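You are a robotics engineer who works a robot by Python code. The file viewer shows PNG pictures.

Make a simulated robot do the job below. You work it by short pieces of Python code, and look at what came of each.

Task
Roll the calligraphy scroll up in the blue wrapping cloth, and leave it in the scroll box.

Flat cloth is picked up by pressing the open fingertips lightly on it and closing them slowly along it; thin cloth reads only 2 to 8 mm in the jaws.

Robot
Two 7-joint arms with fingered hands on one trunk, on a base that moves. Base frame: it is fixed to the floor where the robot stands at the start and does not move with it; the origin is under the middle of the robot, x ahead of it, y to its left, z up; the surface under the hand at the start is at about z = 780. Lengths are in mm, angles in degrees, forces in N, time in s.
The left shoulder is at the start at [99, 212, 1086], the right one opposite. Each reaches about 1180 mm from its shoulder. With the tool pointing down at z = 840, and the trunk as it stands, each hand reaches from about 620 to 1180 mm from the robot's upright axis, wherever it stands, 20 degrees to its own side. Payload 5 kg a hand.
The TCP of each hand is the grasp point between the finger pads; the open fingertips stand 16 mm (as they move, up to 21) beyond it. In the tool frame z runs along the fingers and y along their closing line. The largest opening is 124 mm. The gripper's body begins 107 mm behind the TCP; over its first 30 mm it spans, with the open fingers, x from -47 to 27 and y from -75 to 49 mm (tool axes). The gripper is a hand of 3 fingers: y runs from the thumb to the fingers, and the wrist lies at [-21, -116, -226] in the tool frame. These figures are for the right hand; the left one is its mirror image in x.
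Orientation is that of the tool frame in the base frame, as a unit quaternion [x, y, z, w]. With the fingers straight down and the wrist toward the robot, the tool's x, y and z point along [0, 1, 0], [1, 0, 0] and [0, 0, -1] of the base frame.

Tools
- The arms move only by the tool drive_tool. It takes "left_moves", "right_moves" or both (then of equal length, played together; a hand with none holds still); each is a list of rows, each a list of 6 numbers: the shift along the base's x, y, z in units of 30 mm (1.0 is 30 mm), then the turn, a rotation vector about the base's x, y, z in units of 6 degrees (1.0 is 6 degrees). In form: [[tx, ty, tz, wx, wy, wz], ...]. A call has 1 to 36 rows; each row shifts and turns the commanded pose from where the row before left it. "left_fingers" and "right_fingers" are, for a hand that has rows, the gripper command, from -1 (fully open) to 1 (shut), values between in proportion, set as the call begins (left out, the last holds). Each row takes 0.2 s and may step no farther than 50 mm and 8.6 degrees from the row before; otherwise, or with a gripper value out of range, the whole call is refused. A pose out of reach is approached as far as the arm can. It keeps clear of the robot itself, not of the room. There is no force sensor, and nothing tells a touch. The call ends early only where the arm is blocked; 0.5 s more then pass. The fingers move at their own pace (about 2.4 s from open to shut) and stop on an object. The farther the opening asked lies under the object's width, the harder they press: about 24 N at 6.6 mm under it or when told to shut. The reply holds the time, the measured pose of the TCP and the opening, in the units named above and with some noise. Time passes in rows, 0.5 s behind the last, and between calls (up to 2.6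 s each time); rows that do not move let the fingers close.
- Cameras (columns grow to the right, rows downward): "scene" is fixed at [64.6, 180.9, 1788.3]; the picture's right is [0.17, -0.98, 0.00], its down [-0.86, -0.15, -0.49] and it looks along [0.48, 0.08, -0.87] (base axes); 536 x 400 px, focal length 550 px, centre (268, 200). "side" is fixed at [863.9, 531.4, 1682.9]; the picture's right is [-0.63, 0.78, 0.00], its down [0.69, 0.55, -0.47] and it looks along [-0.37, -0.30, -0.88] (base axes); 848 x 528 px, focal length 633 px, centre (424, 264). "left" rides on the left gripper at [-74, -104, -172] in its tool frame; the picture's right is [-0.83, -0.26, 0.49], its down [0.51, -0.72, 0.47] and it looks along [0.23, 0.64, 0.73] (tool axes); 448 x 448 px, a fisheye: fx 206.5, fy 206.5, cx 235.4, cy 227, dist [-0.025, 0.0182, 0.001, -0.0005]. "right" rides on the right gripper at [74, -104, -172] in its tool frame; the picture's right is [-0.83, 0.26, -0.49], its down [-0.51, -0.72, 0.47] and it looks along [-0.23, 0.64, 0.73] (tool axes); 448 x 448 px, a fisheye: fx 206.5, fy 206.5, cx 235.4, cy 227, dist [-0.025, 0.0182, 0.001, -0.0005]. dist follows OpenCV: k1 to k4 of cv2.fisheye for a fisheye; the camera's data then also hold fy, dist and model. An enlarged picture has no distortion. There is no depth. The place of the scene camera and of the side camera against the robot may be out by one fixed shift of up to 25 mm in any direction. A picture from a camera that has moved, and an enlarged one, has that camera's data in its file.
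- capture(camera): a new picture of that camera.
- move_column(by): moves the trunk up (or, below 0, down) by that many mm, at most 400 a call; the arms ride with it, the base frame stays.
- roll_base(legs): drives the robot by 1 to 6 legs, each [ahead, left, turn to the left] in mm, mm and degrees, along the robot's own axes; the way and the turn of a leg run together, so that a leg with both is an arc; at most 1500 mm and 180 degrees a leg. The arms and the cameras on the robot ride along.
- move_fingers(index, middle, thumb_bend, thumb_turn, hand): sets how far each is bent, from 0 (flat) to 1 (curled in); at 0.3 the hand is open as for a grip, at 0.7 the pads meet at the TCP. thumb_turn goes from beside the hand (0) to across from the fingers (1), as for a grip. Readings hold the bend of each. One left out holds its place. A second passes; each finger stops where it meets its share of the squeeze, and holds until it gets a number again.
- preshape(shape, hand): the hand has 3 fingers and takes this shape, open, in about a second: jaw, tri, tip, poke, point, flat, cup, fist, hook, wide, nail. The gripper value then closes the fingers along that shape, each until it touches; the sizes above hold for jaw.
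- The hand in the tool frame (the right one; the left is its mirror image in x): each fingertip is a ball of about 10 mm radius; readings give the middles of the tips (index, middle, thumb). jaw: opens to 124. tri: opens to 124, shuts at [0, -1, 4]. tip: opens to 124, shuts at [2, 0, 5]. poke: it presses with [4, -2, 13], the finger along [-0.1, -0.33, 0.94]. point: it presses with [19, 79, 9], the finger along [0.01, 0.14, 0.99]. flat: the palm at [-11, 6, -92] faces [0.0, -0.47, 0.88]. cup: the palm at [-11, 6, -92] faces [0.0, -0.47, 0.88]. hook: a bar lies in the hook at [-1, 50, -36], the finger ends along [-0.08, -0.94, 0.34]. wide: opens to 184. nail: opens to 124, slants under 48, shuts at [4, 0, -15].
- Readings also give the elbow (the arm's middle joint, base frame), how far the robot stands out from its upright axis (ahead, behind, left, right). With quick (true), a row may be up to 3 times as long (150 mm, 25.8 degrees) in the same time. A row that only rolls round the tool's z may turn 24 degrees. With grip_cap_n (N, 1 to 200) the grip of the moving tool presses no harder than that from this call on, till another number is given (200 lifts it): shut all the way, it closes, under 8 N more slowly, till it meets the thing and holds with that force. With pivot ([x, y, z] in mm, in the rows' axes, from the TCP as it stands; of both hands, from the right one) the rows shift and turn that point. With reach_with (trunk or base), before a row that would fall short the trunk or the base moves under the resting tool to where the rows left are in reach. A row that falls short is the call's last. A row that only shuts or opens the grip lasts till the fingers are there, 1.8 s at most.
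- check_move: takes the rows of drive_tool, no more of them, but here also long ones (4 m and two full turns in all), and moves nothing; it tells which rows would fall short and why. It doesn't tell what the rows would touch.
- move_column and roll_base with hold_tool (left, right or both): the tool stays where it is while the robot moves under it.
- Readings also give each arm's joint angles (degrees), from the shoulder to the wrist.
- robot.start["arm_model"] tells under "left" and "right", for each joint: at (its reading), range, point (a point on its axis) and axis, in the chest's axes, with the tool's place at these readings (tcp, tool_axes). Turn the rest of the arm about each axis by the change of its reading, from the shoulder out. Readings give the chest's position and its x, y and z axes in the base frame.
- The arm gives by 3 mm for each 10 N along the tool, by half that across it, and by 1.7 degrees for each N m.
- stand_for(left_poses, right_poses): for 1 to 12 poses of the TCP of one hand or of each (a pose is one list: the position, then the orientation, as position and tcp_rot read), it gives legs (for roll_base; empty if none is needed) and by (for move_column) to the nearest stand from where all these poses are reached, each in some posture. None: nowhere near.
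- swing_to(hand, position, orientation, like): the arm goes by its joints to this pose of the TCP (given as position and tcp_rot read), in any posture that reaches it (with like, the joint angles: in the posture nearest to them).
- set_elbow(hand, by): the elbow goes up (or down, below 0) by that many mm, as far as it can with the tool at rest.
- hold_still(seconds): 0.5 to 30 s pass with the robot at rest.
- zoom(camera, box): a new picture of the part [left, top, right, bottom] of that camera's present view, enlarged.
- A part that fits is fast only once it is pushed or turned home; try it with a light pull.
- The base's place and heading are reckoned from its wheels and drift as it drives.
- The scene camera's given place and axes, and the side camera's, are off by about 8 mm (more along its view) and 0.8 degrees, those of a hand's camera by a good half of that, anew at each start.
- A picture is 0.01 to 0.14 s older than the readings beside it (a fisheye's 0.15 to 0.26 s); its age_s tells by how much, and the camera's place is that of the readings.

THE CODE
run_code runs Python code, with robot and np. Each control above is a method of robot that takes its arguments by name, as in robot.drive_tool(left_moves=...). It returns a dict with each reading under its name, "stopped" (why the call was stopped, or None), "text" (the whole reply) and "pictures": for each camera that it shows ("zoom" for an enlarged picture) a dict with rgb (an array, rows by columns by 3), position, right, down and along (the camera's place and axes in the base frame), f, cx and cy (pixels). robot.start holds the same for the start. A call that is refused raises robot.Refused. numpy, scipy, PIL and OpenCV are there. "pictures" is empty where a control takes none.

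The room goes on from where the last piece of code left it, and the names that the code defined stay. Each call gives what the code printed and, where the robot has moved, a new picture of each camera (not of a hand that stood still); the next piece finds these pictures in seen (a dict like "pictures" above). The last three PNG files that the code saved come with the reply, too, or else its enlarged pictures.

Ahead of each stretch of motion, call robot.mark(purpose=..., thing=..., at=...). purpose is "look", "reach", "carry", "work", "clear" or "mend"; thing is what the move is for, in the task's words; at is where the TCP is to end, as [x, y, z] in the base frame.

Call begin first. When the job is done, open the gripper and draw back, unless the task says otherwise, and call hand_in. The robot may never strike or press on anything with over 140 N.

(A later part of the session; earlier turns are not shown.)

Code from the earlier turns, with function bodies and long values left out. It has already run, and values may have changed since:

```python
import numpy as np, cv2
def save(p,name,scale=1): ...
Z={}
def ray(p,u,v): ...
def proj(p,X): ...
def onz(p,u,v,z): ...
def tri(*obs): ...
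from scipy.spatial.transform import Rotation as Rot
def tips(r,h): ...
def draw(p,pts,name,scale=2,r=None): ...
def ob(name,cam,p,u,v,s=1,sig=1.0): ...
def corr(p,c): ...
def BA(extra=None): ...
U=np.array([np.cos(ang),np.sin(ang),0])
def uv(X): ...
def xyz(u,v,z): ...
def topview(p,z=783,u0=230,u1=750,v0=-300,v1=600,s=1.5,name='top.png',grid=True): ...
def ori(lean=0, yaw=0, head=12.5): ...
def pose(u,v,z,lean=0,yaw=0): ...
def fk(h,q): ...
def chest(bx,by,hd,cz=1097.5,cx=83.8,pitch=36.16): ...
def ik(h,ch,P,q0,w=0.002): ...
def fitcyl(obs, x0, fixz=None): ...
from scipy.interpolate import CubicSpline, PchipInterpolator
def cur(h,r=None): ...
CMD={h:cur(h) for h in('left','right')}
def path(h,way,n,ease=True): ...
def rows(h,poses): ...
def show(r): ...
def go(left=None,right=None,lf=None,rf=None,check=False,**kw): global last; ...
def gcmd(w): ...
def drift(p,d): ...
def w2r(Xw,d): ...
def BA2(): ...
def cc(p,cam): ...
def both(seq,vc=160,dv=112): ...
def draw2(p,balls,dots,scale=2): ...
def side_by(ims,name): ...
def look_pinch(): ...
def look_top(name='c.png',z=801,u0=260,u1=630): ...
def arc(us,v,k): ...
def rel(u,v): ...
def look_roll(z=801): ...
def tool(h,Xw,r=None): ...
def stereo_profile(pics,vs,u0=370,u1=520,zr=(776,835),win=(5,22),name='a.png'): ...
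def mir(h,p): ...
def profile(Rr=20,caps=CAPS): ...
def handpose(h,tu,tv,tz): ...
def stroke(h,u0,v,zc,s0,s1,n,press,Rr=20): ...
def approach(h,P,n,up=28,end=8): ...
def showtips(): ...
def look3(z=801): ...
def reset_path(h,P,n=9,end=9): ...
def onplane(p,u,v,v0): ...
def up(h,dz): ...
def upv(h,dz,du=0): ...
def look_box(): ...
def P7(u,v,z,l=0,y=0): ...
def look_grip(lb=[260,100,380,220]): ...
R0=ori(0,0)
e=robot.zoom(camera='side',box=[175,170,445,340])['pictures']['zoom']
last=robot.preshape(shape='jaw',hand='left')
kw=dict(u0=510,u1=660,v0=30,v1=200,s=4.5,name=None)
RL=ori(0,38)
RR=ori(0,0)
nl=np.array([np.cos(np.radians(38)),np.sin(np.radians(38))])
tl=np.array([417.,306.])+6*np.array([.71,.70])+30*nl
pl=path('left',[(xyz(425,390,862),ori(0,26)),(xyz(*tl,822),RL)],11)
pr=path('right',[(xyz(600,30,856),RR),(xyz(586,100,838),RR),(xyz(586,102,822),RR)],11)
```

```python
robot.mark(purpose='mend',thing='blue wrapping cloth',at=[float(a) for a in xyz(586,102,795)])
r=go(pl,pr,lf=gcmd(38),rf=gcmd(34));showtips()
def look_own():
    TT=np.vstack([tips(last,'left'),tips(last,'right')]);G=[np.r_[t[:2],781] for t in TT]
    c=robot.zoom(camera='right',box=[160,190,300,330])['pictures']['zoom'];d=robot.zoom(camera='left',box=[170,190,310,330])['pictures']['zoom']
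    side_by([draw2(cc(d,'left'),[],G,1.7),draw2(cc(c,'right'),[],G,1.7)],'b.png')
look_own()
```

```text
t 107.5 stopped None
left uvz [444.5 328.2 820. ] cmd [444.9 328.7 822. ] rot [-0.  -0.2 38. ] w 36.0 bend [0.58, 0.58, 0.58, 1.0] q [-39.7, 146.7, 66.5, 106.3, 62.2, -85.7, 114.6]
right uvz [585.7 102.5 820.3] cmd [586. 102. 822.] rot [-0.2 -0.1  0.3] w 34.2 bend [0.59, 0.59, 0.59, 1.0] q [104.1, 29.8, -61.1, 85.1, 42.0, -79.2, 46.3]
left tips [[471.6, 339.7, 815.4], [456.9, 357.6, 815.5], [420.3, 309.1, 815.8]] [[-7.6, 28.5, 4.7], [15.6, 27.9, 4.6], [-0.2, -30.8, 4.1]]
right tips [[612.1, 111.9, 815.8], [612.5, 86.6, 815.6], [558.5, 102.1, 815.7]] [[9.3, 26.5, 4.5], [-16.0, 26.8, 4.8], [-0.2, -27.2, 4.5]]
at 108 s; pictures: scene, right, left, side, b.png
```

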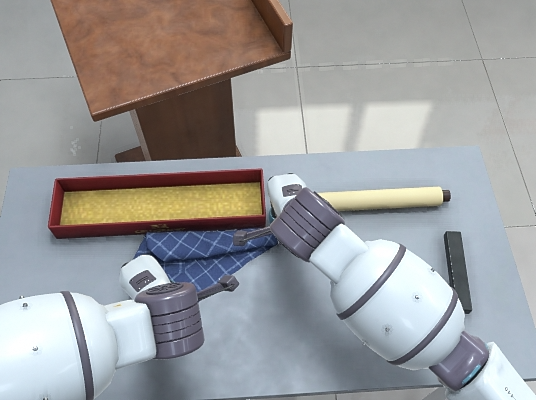

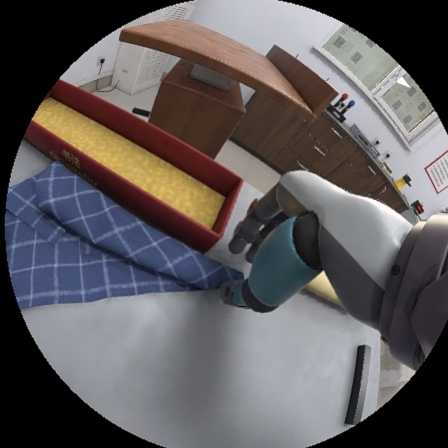

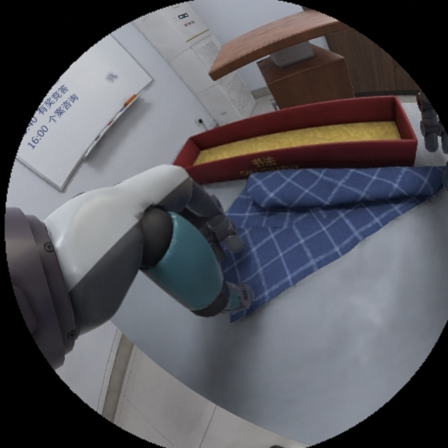

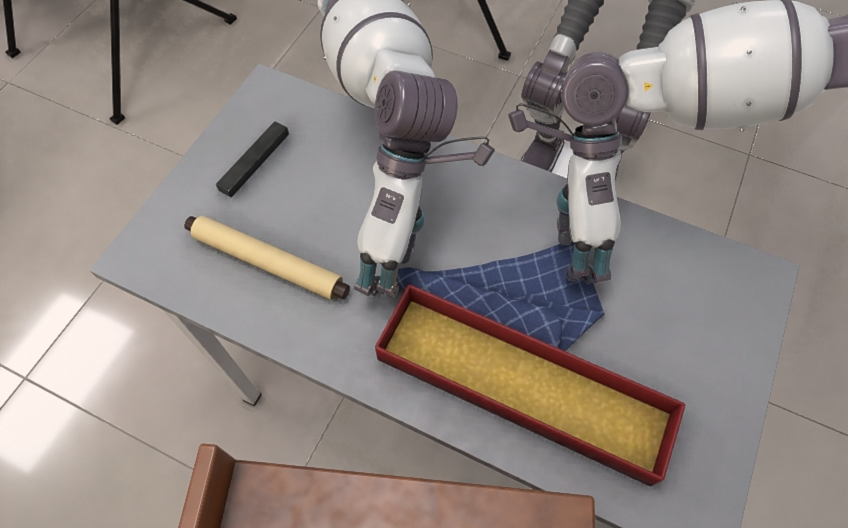

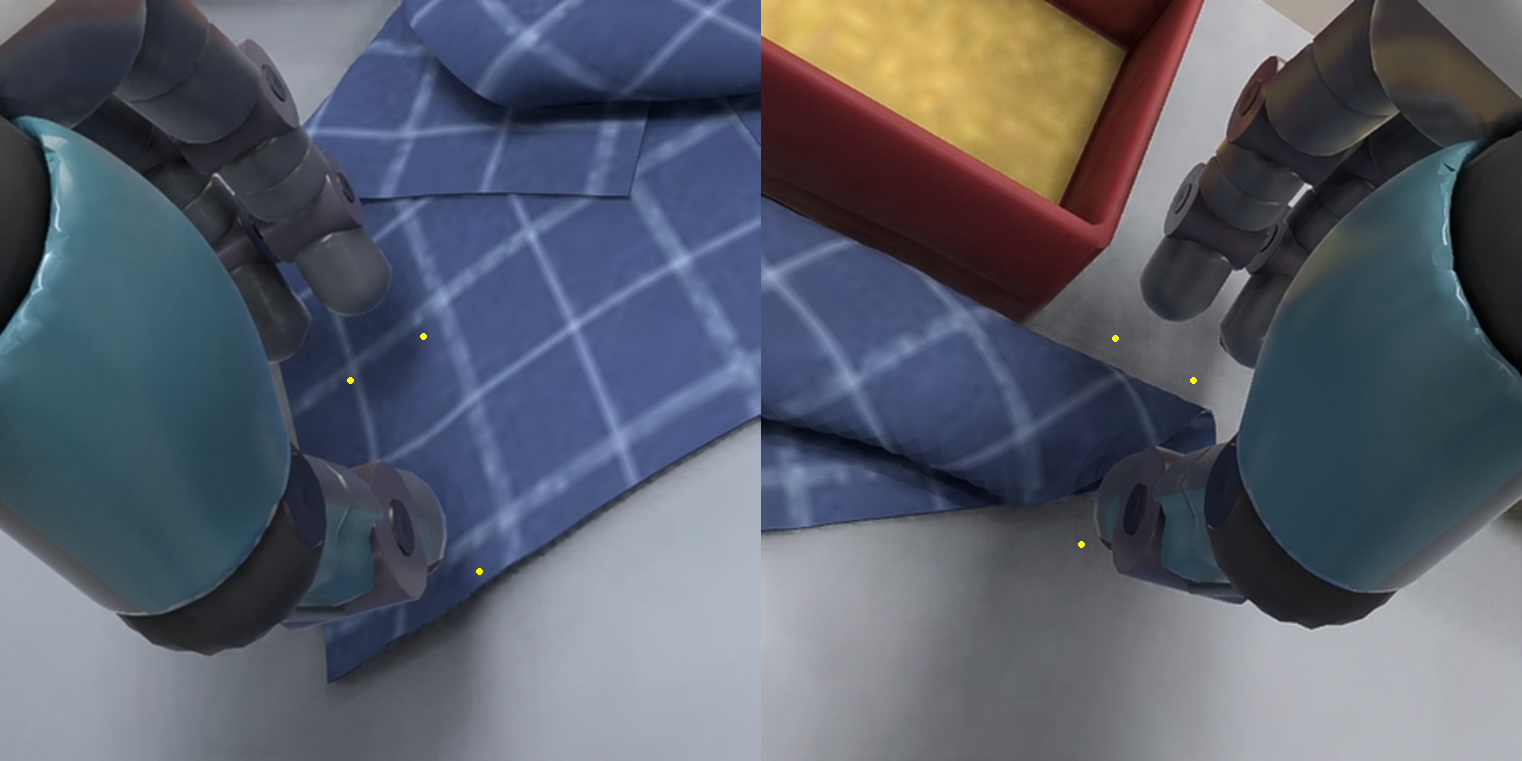

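```python
tl2=tl+2.5*nl
zs=[812,803,798,795.5,794.5]
pl=[(xyz(*tl2,z),RL) for z in zs];pr=[(xyz(586,104,z+0.5),RR) for z in zs]
robot.mark(purpose='mend',thing='blue wrapping cloth',at=[float(a) for a in xyz(586,104,795)])
r=go(pl,pr);showtips()
r=go([pl[-1]]*5,[pr[-1]]*5,lf=1,rf=1,grip_cap_n=200);showtips();look_own()
```

```text
t 108.8 stopped None
left uvz [446.1 331.4 795.8] cmd [446.9 330.2 794.5] rot [-0.  -0.2 37.9] w 36.6 bend [0.58, 0.58, 0.58, 1.0] q [-41.5, 146.7, 66.2, 105.8, 60.4, -84.9, 115.1]
right uvz [585.7 103.6 796.1] cmd [586. 104. 795.] rot [-0.2 -0.1  0.2] w 34.3 bend [0.59, 0.59, 0.59, 1.0] q [102.7, 29.8, -61.3, 84.9, 40.9, -77.9, 46.7]
left tips [[473.3, 342.9, 791.2], [458.6, 360.8, 791.3], [421.9, 312.3, 791.6]] [[-7.6, 28.5, 4.7], [15.6, 27.9, 4.6], [-0.2, -30.8, 4.1]]
right tips [[612.2, 112.9, 791.6], [612.6, 87.6, 791.4], [558.4, 103.8, 793.4]] [[9.3, 26.5, 4.5], [-16.0, 26.8, 4.8], [0.3, -27.3, 2.6]]
t 110.7 stopped None
left uvz [445.5 331.1 798.1] cmd [446.9 330.2 794.5] rot [-0.2  0.  37.9] w 0.0 bend [0.68, 0.71, 0.7, 1.0] q [-41.5, 146.7, 66.3, 105.8, 60.6, -84.8, 115.0]
right uvz [584.1 104.3 797.6] cmd [586. 104. 795.] rot [-0.2  0.   0.3] w 0.0 bend [0.7, 0.71, 0.7, 1.0] q [102.8, 29.8, -61.3, 85.0, 41.0, -78.0, 46.6]
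left tips [[456.1, 327.4, 792.0], [438.6, 344.7, 793.0], [436.7, 324.6, 793.3]] [[-9.4, 6.1, 6.1], [15.0, 2.9, 5.1], [0.3, -11.0, 4.8]]
right tips [[590.1, 113.4, 791.3], [586.3, 88.1, 793.3], [572.8, 103.7, 792.7]] [[9.0, 6.0, 6.3], [-16.2, 2.1, 4.3], [-0.6, -11.3, 4.9]]
at 111 s; pictures: scene, right, left, side, b.png
```

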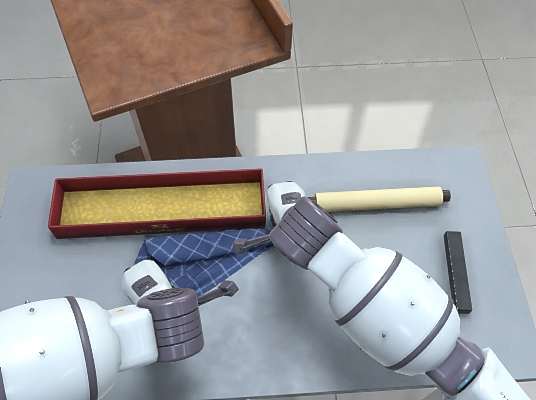

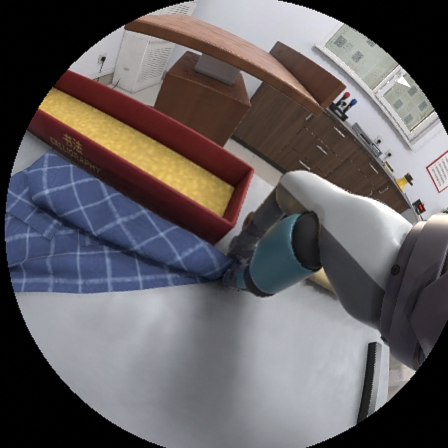

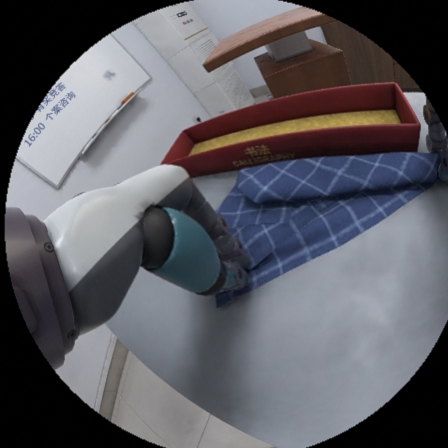

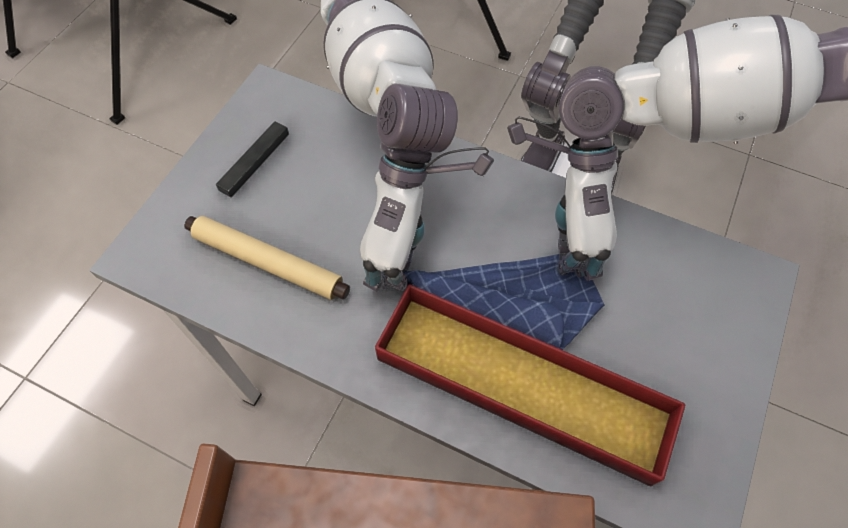

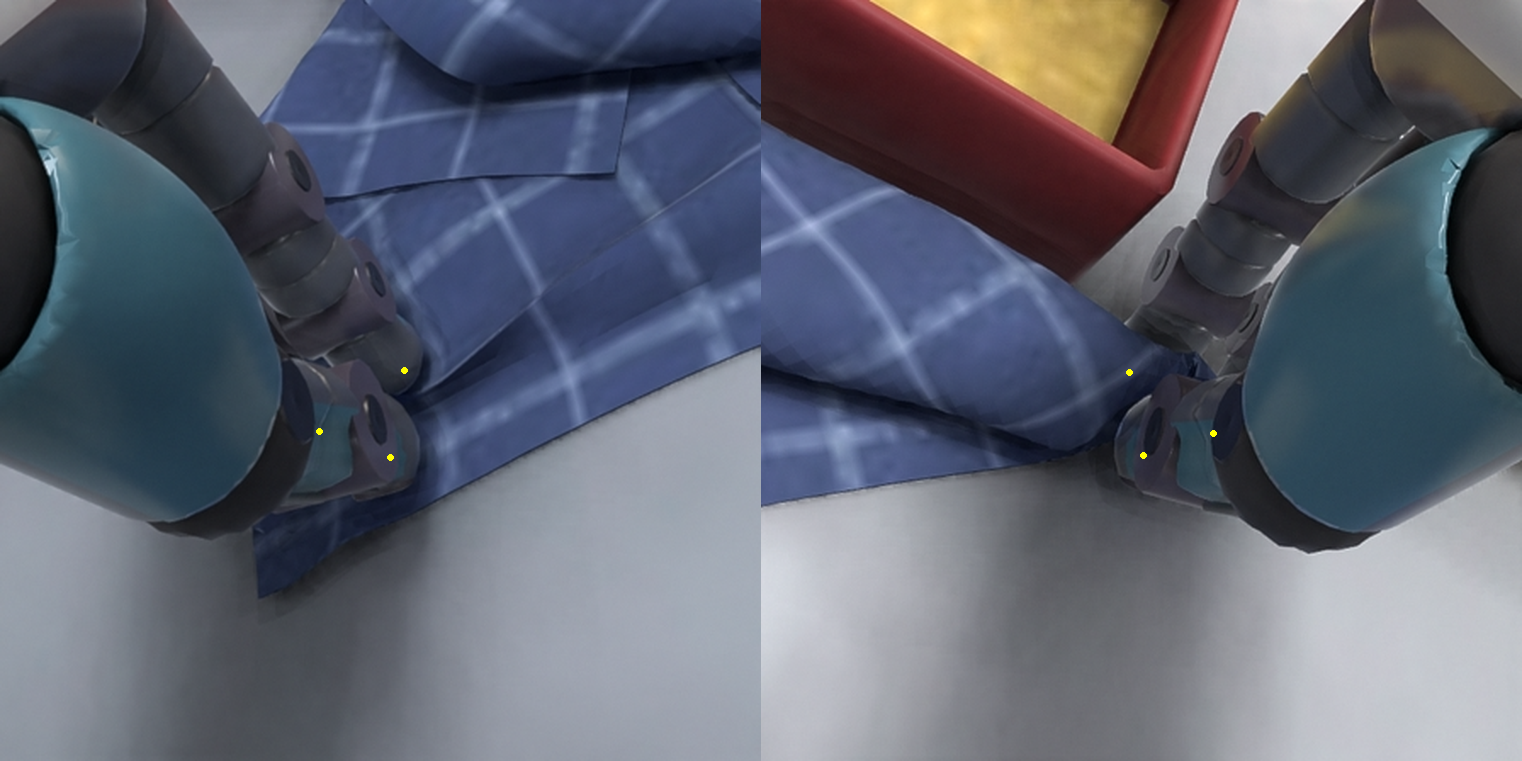

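```python
CMD['right']=cur('right');CMD['left']=cur('left')
def sync(wl,wr,n):
    out=[]
    d=np.r_[0,np.cumsum([np.linalg.norm((wl[i][0]+wr[i][0])/2-((wl[i-1][0]+wr[i-1][0])/2 if i else (CMD['left'][0]+CMD['right'][0])/2))+1e-3 for i in range(len(wl))])];d/=d[-1]
    t=np.arange(1,n+1)/n;t=0.45*t+0.55*(3*t**2-2*t**3)
    for h,w in(('left',wl),('right',wr)):
        p0,R0=CMD[h];Y=PchipInterpolator(d,np.hstack([[p0]+[x[0] for x in w],[np.zeros(3)]+[(x[1]*R0.inv()).as_rotvec() for x in w]]))(t)
        out.append([(y[:3],Rot.from_rotvec(y[3:])*R0) for y in Y])
    return out
def pair(uc,vc,z,a,half=134,yl=None,yr=None,lean=0):
    e=np.array([-np.sin(np.radians(a)),np.cos(np.radians(a))])*half
    return (xyz(uc+e[0],vc+e[1],z),ori(lean,yl)),(xyz(uc-e[0],vc-e[1],z),ori(lean,yr))
W_=[pair(508,215,835,30,133,36,0),pair(500,200,930,16,134,18,-6),pair(530,186,1030,3,135,3,-12),pair(560,184,1062,0,136,0,-14)]
pl,pr=sync([w[0] for w in W_],[w[1] for w in W_],20)
go(pl,pr,check=True)
```

```text
left_moves max step 20.056956262102346 3.9003000413577227
right_moves max step 19.688142262825824 1.3650767783571098
every row is in reach
left fingertips at the last pose, as now bent (base frame): [[484.0, 423.0, 1053.0], [476.0, 449.0, 1054.0], [469.0, 431.0, 1054.0]]
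right fingertips at the last pose, as now bent (base frame): [[543.0, 176.0, 1054.0], [540.0, 151.0, 1054.0], [530.0, 166.0, 1055.0]]
at 113 s; pictures: scene, side
```

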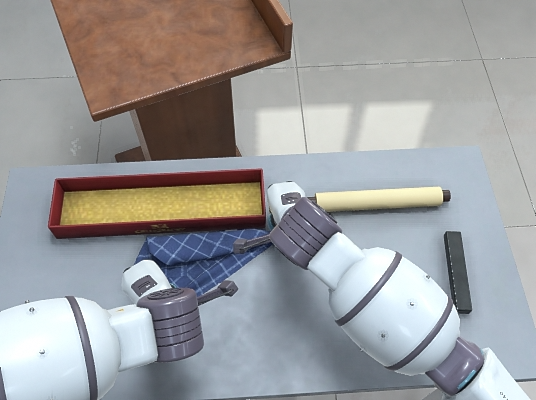

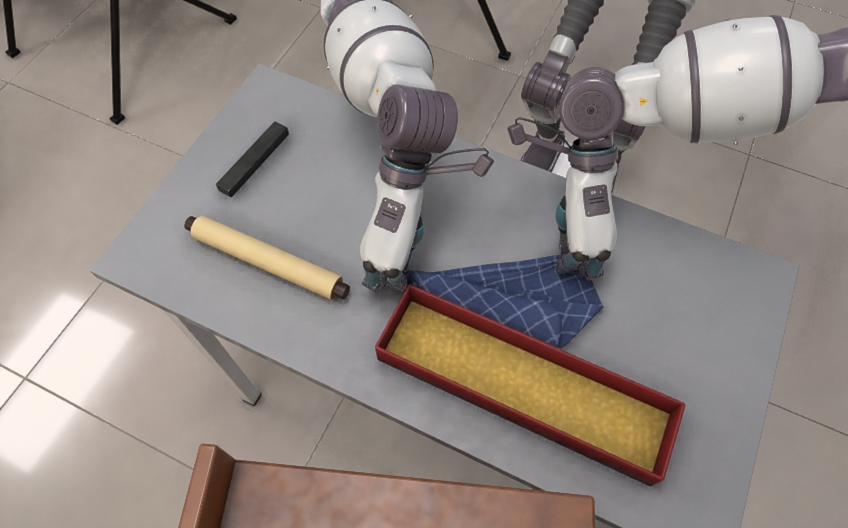

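```python
robot.mark(purpose='mend',thing='blue wrapping cloth',at=[float(a) for a in pr[-1][0]])
r=go(pl[:7],pr[:7]);look_own()
e=robot.zoom(camera='side',box=[340,150,640,370])['pictures']['zoom'];save(e,'a.png',1.5)
```

```text
t 115.0 stopped None
left uvz [450.7 328.4 881.9] cmd [449.1 329.8 885.1] rot [ 0.2 -0.1 27.4] w 0.0 bend [0.7, 0.72, 0.7, 1.0] q [-36.1, 143.6, 69.7, 107.7, 63.7, -82.7, 101.8]
right uvz [552.   84.7 882.1] cmd [551.6  85.6 885.2] rot [-0.  -0.2 -2.9] w 0.0 bend [0.7, 0.71, 0.7, 1.0] q [106.3, 33.1, -58.5, 92.3, 43.8, -87.0, 49.9]
at 116 s; pictures: scene, right, left, side, b.png, a.png
```

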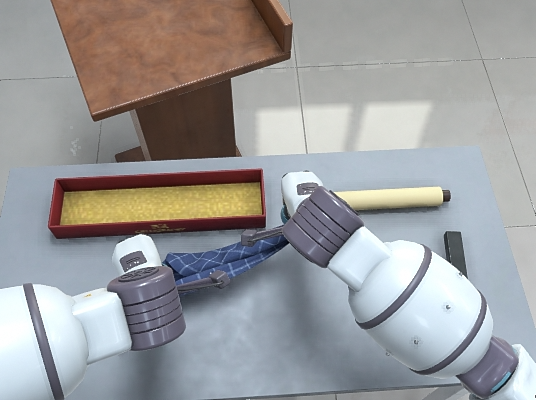

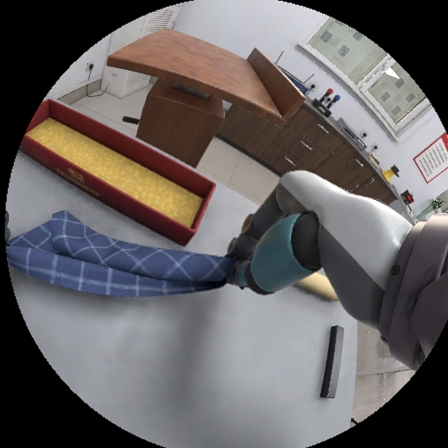

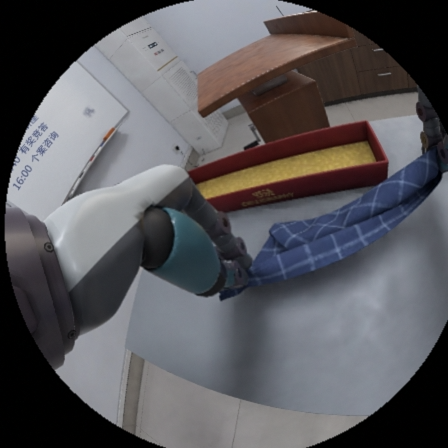

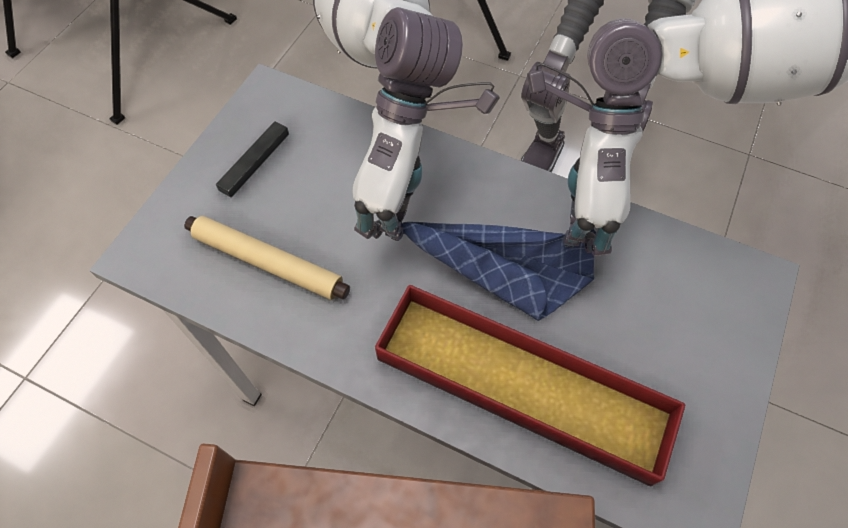

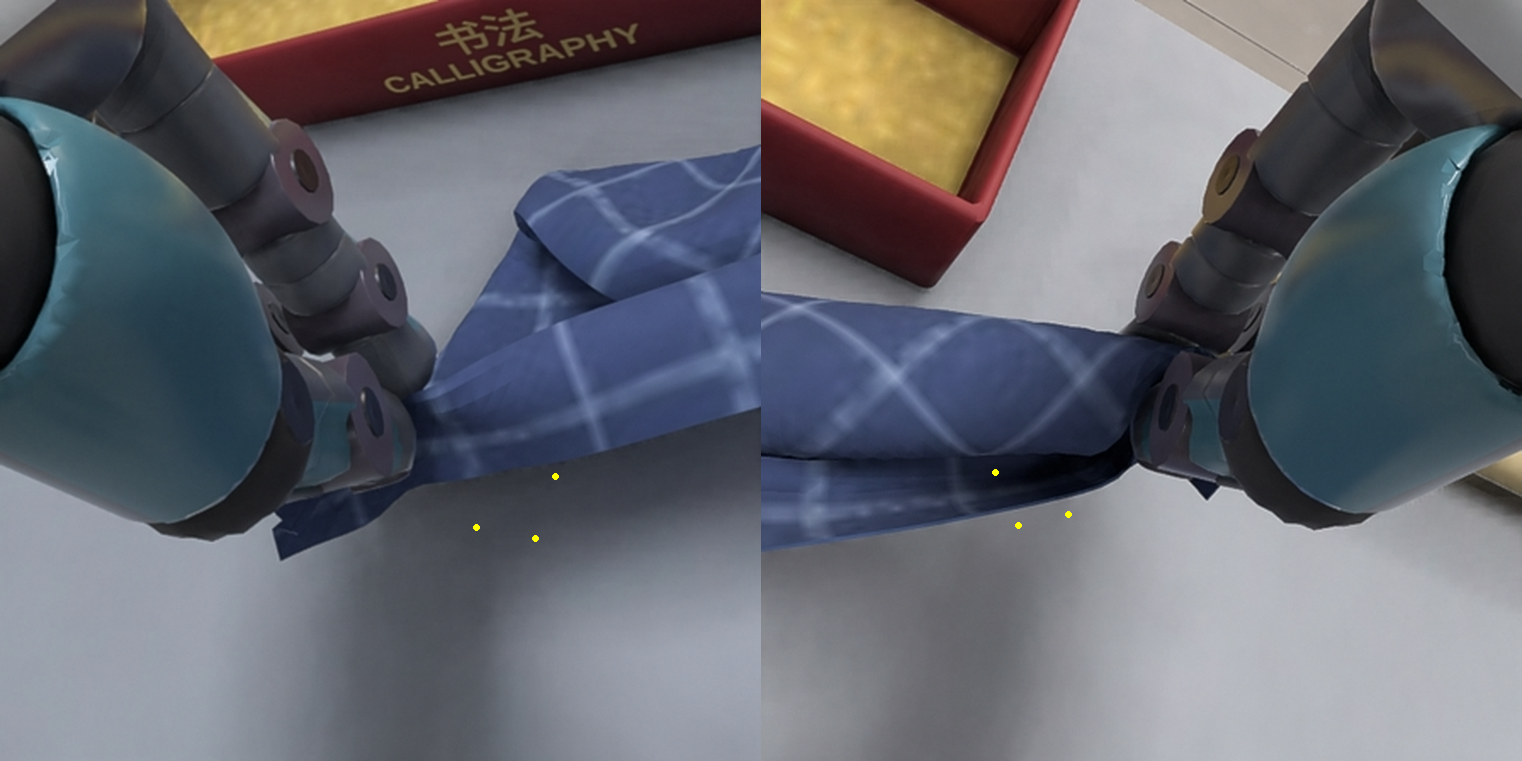

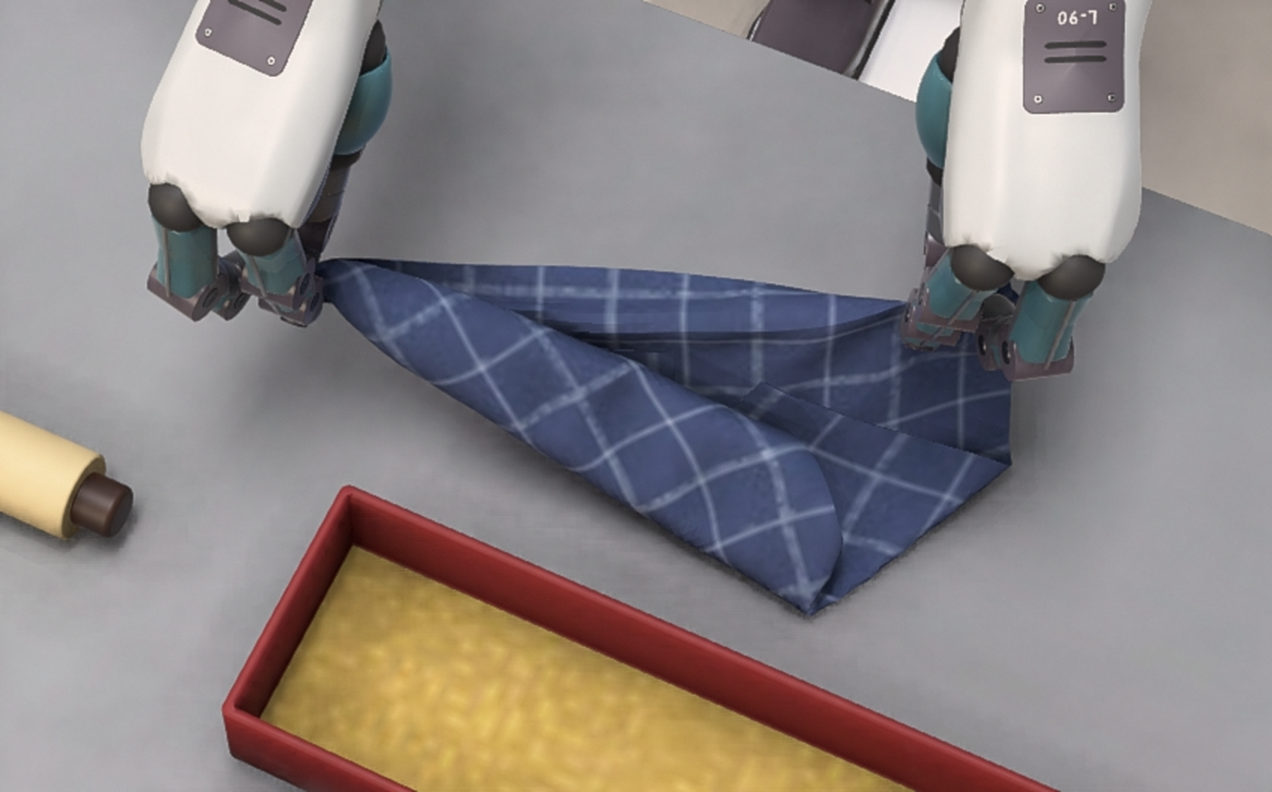

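```python
r=go(pl[7:],pr[7:])
def look_hang():
    e=robot.zoom(camera='side',box=[320,130,660,370])['pictures']['zoom'];save(e,'a.png',1.5)
    c=robot.capture(camera='right')['pictures']['right'];d=robot.capture(camera='left')['pictures']['left']
    side_by([draw2(d,[],[],1.7),draw2(c,[],[],1.7)],'b.png')
    f=robot.zoom(camera='scene',box=[100,160,400,385])['pictures']['zoom'];save(f,'c.png',2)
    return e,c,d,f
hh=look_hang()
```

```text
t 122.0 stopped None
left uvz [ 560.5  320.  1058.4] cmd [ 560.  320. 1062.] rot [ 0.3 -0.2  0.2] w 0.0 bend [0.7, 0.72, 0.7, 1.0] q [-29.8, 146.7, 77.2, 85.0, 80.0, -69.6, 54.7]
right uvz [ 560.    46.9 1059.5] cmd [ 560.   48. 1062.] rot [ -0.1  -0.4 -14.1] w 0.0 bend [0.7, 0.71, 0.7, 1.0] q [119.5, 30.5, -54.6, 86.2, 46.7, -101.4, 52.4]
at 124 s; pictures: scene, right, left, side, a.png, b.png, c.png
```

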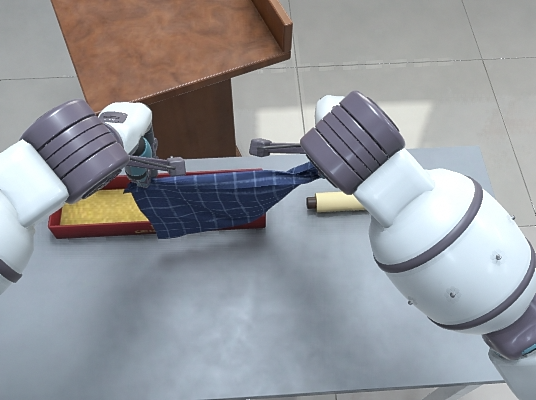

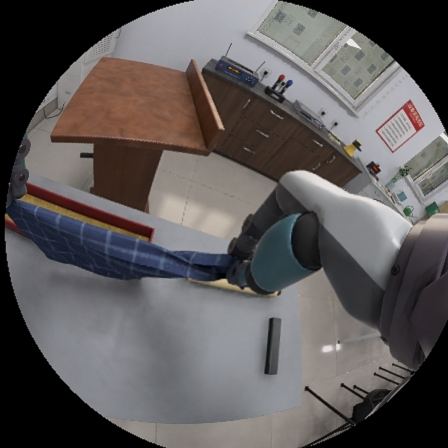

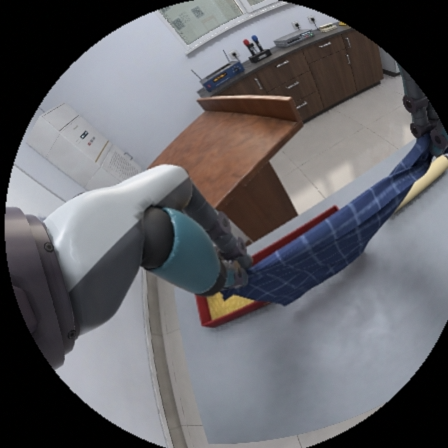

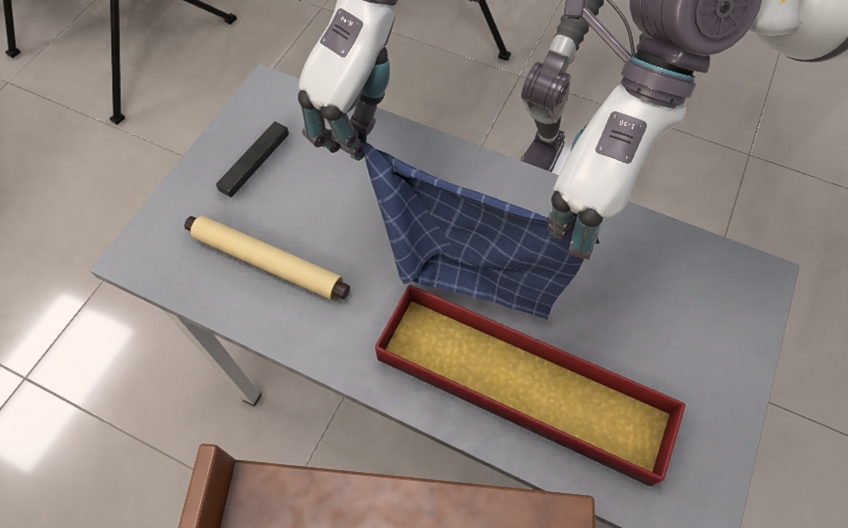

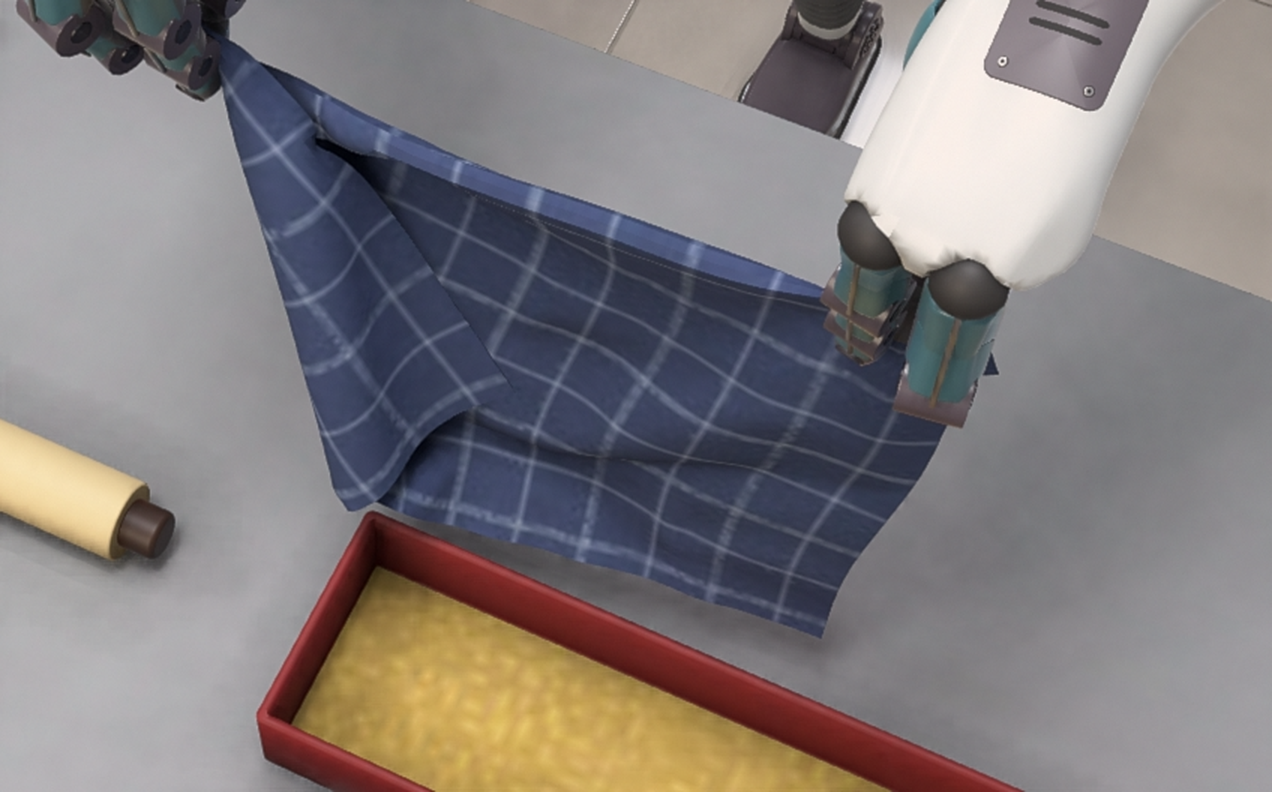

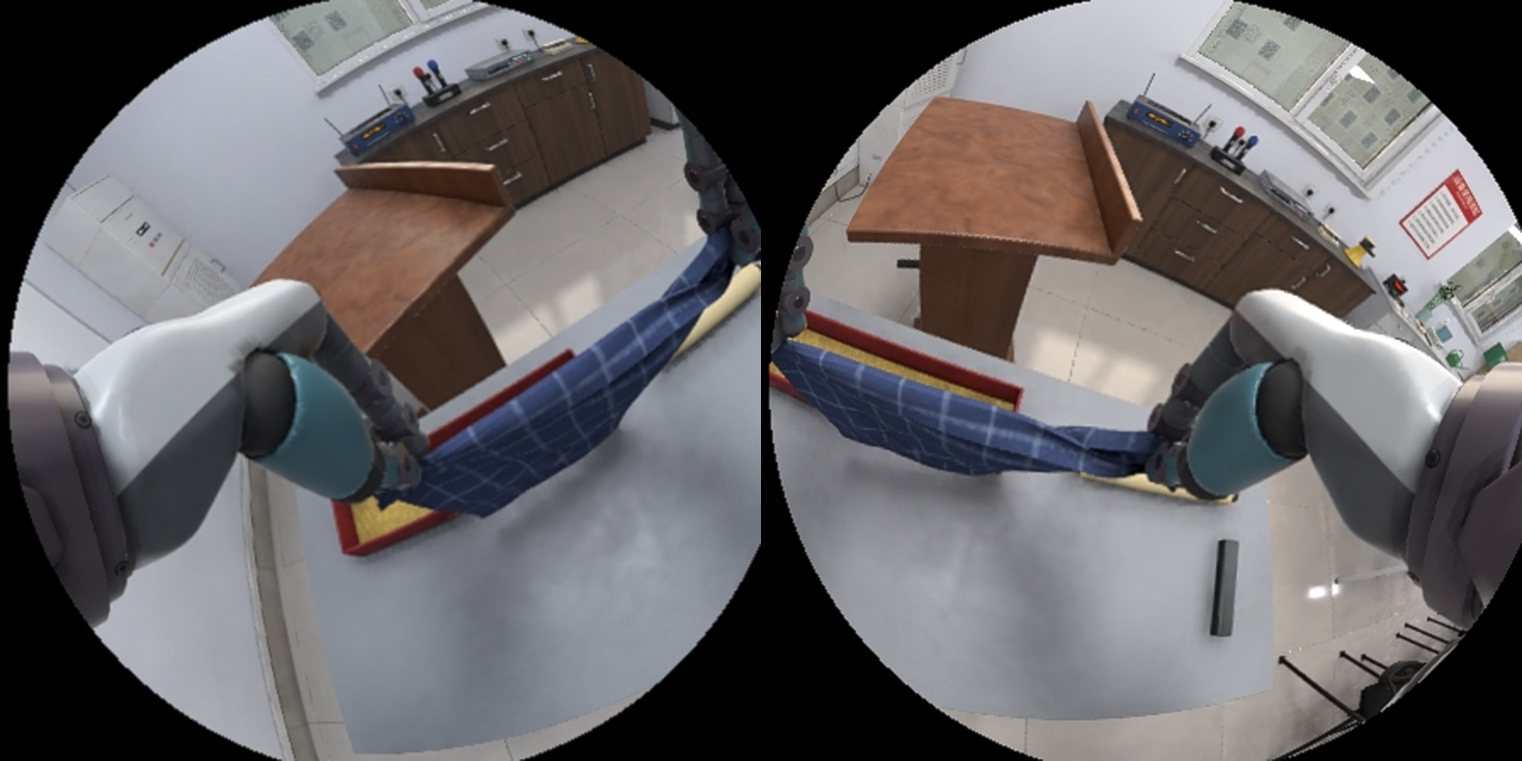

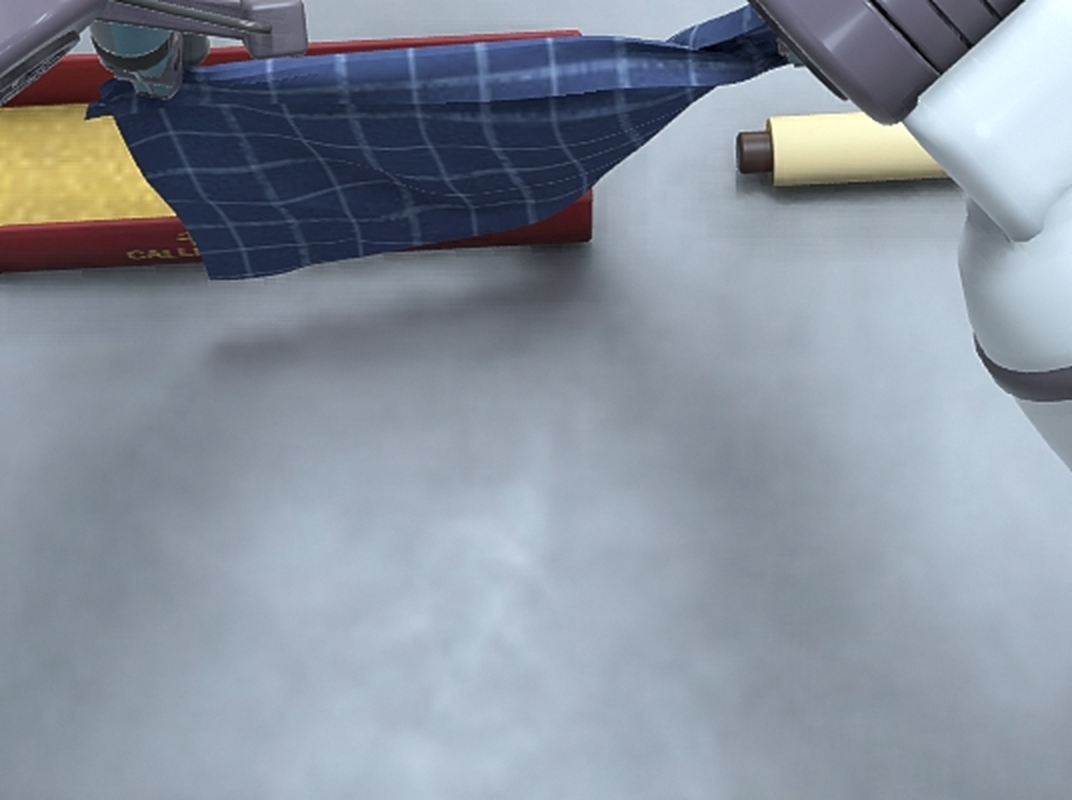

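```python
e,c,d,f=hh;e_,f_=cc(e,'side'),cc(f,'scene')
print('FL',uv(tri((e_,822/1.5,637/1.5),(f_,208/2,278/2))[0]))
def onu(p,a,b,u0):
    o,dd=ray(p,a,b);return uv(o+dd*(u0-o@U)/(dd@U))
for n,(a,b) in dict(corner=(512,385),hingeBottom=(345,510),top=(222,45),notch=(318,140)).items(): print(n,onu(e_,a/1.5,b/1.5,560),onu(e_,a/1.5,b/1.5,580))
c_=np.array(last['chest position']);ch=(c_,np.array(last['chest axes']).T)
def orr(lean,yaw,roll): return Rot.from_rotvec(U*np.radians(roll))*ori(lean,yaw)
for (u,v,z,l,y,ro) in [(560,55,1030,0,-45,0),(560,55,1030,0,-60,0),(560,55,1030,0,-75,0),(560,55,1030,10,-60,0),(560,55,1030,0,-30,-25),(560,55,1030,0,-14,-30),(560,55,1030,-15,-30,0),(560,55,1030,0,-60,20)]:
    q,er,pts=ik('right',ch,list(xyz(u,v,z))+list(orr(l,y,ro).as_quat()),np.array(last['right_joint angles']),w=0.05);print(l,y,ro,q.round(),round(er,1),uv(pts[3]).round())
```

```text
FL [569.3 336.3 822.6]
corner [560.  179.9 907.4] [580.  187.5 944.8]
hingeBottom [560.   95.8 716.4] [580.  107.6 763.3]
top [ 560.    58.3 1060.9] [ 580.    72.  1090.6]
notch [ 560.    95.5 1025.9] [ 580.   107.4 1057.4]
0 -45 0 [ 123.   26.  -63.   82.   42. -114.   81.] 0.0 [ 194. -182. 1078.]
0 -60 0 [ 132.   25.  -79.   77.   55. -115.   99.] 0.1 [ 195. -172. 1143.]
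0 -75 0 [ 140.   22.  -93.   70.   68. -115.  114.] 0.1 [ 194. -145. 1198.]
10 -60 0 [ 135.   24.  -87.   80.   51. -115.  102.] 0.1 [ 194. -167. 1162.]
0 -30 -25 [ 127.   24.  -75.   83.   32. -114.   61.] 0.0 [ 202. -162. 1101.]
0 -14 -30 [ 127.   25.  -75.   85.   35. -109.   46.] 0.0 [ 197. -175. 1104.]
-15 -30 0 [ 123.   26.  -59.   74.   56. -109.   65.] 0.0 [ 193. -186. 1083.]
0 -60 20 [ 120.   27.  -55.   78.   53. -114.   98.] 0.1 [ 189. -193. 1061.]
at 124 s; pictures: none, as the robot has not moved
```

```python
CMD['right']=cur('right');CMD['left']=cur('left')
wl=[(xyz(490,317,1068),ori(0,6))];wr=[(xyz(540,56,1068),ori(0,-66))]
pl,pr=sync(wl,wr,9)
go(pl,pr,check=True)
```

```text
left_moves max step 10.067038820664719 0.8263634303312537
right_moves max step 3.331843242549304 7.330212630121903
every row is in reach
left fingertips at the last pose, as now bent (base frame): [[417.0, 406.0, 1063.0], [407.0, 431.0, 1064.0], [401.0, 412.0, 1064.0]]
right fingertips at the last pose, as now bent (base frame): [[526.0, 173.0, 1062.0], [505.0, 160.0, 1062.0], [510.0, 176.0, 1063.0]]
at 126 s; pictures: scene, side
```

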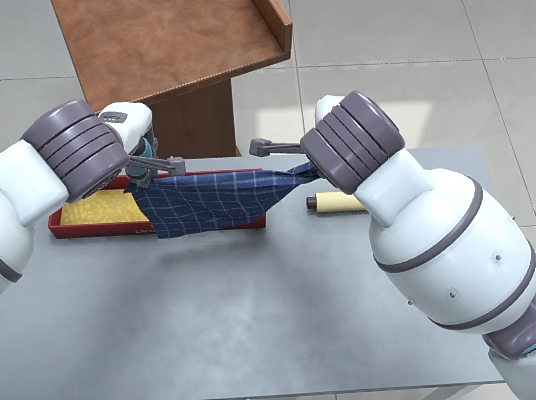

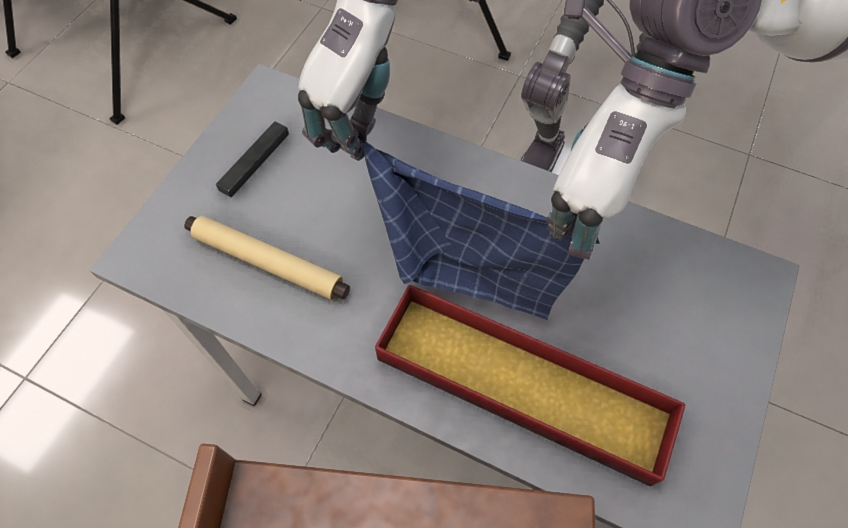

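```python
robot.mark(purpose='mend',thing='blue wrapping cloth',at=[float(a) for a in pr[-1][0]])
r=go(pl,pr);hh=look_hang()
```

```text
t 128.9 stopped None
left uvz [ 490.9  316.3 1068.7] cmd [ 490.  317. 1068.] rot [-0.1  0.1  5.6] w 0.0 bend [0.7, 0.72, 0.7, 1.0] q [-26.5, 142.9, 77.2, 96.9, 78.5, -75.9, 67.2]
right uvz [ 540.3   57.7 1067.2] cmd [ 540.   56. 1068.] rot [  0.3   0.2 -65.9] w 0.0 bend [0.7, 0.71, 0.7, 1.0] q [141.0, 24.8, -88.7, 76.1, 66.1, -115.2, 107.2]
at 131 s; pictures: scene, right, left, side, a.png, b.png, c.png
```

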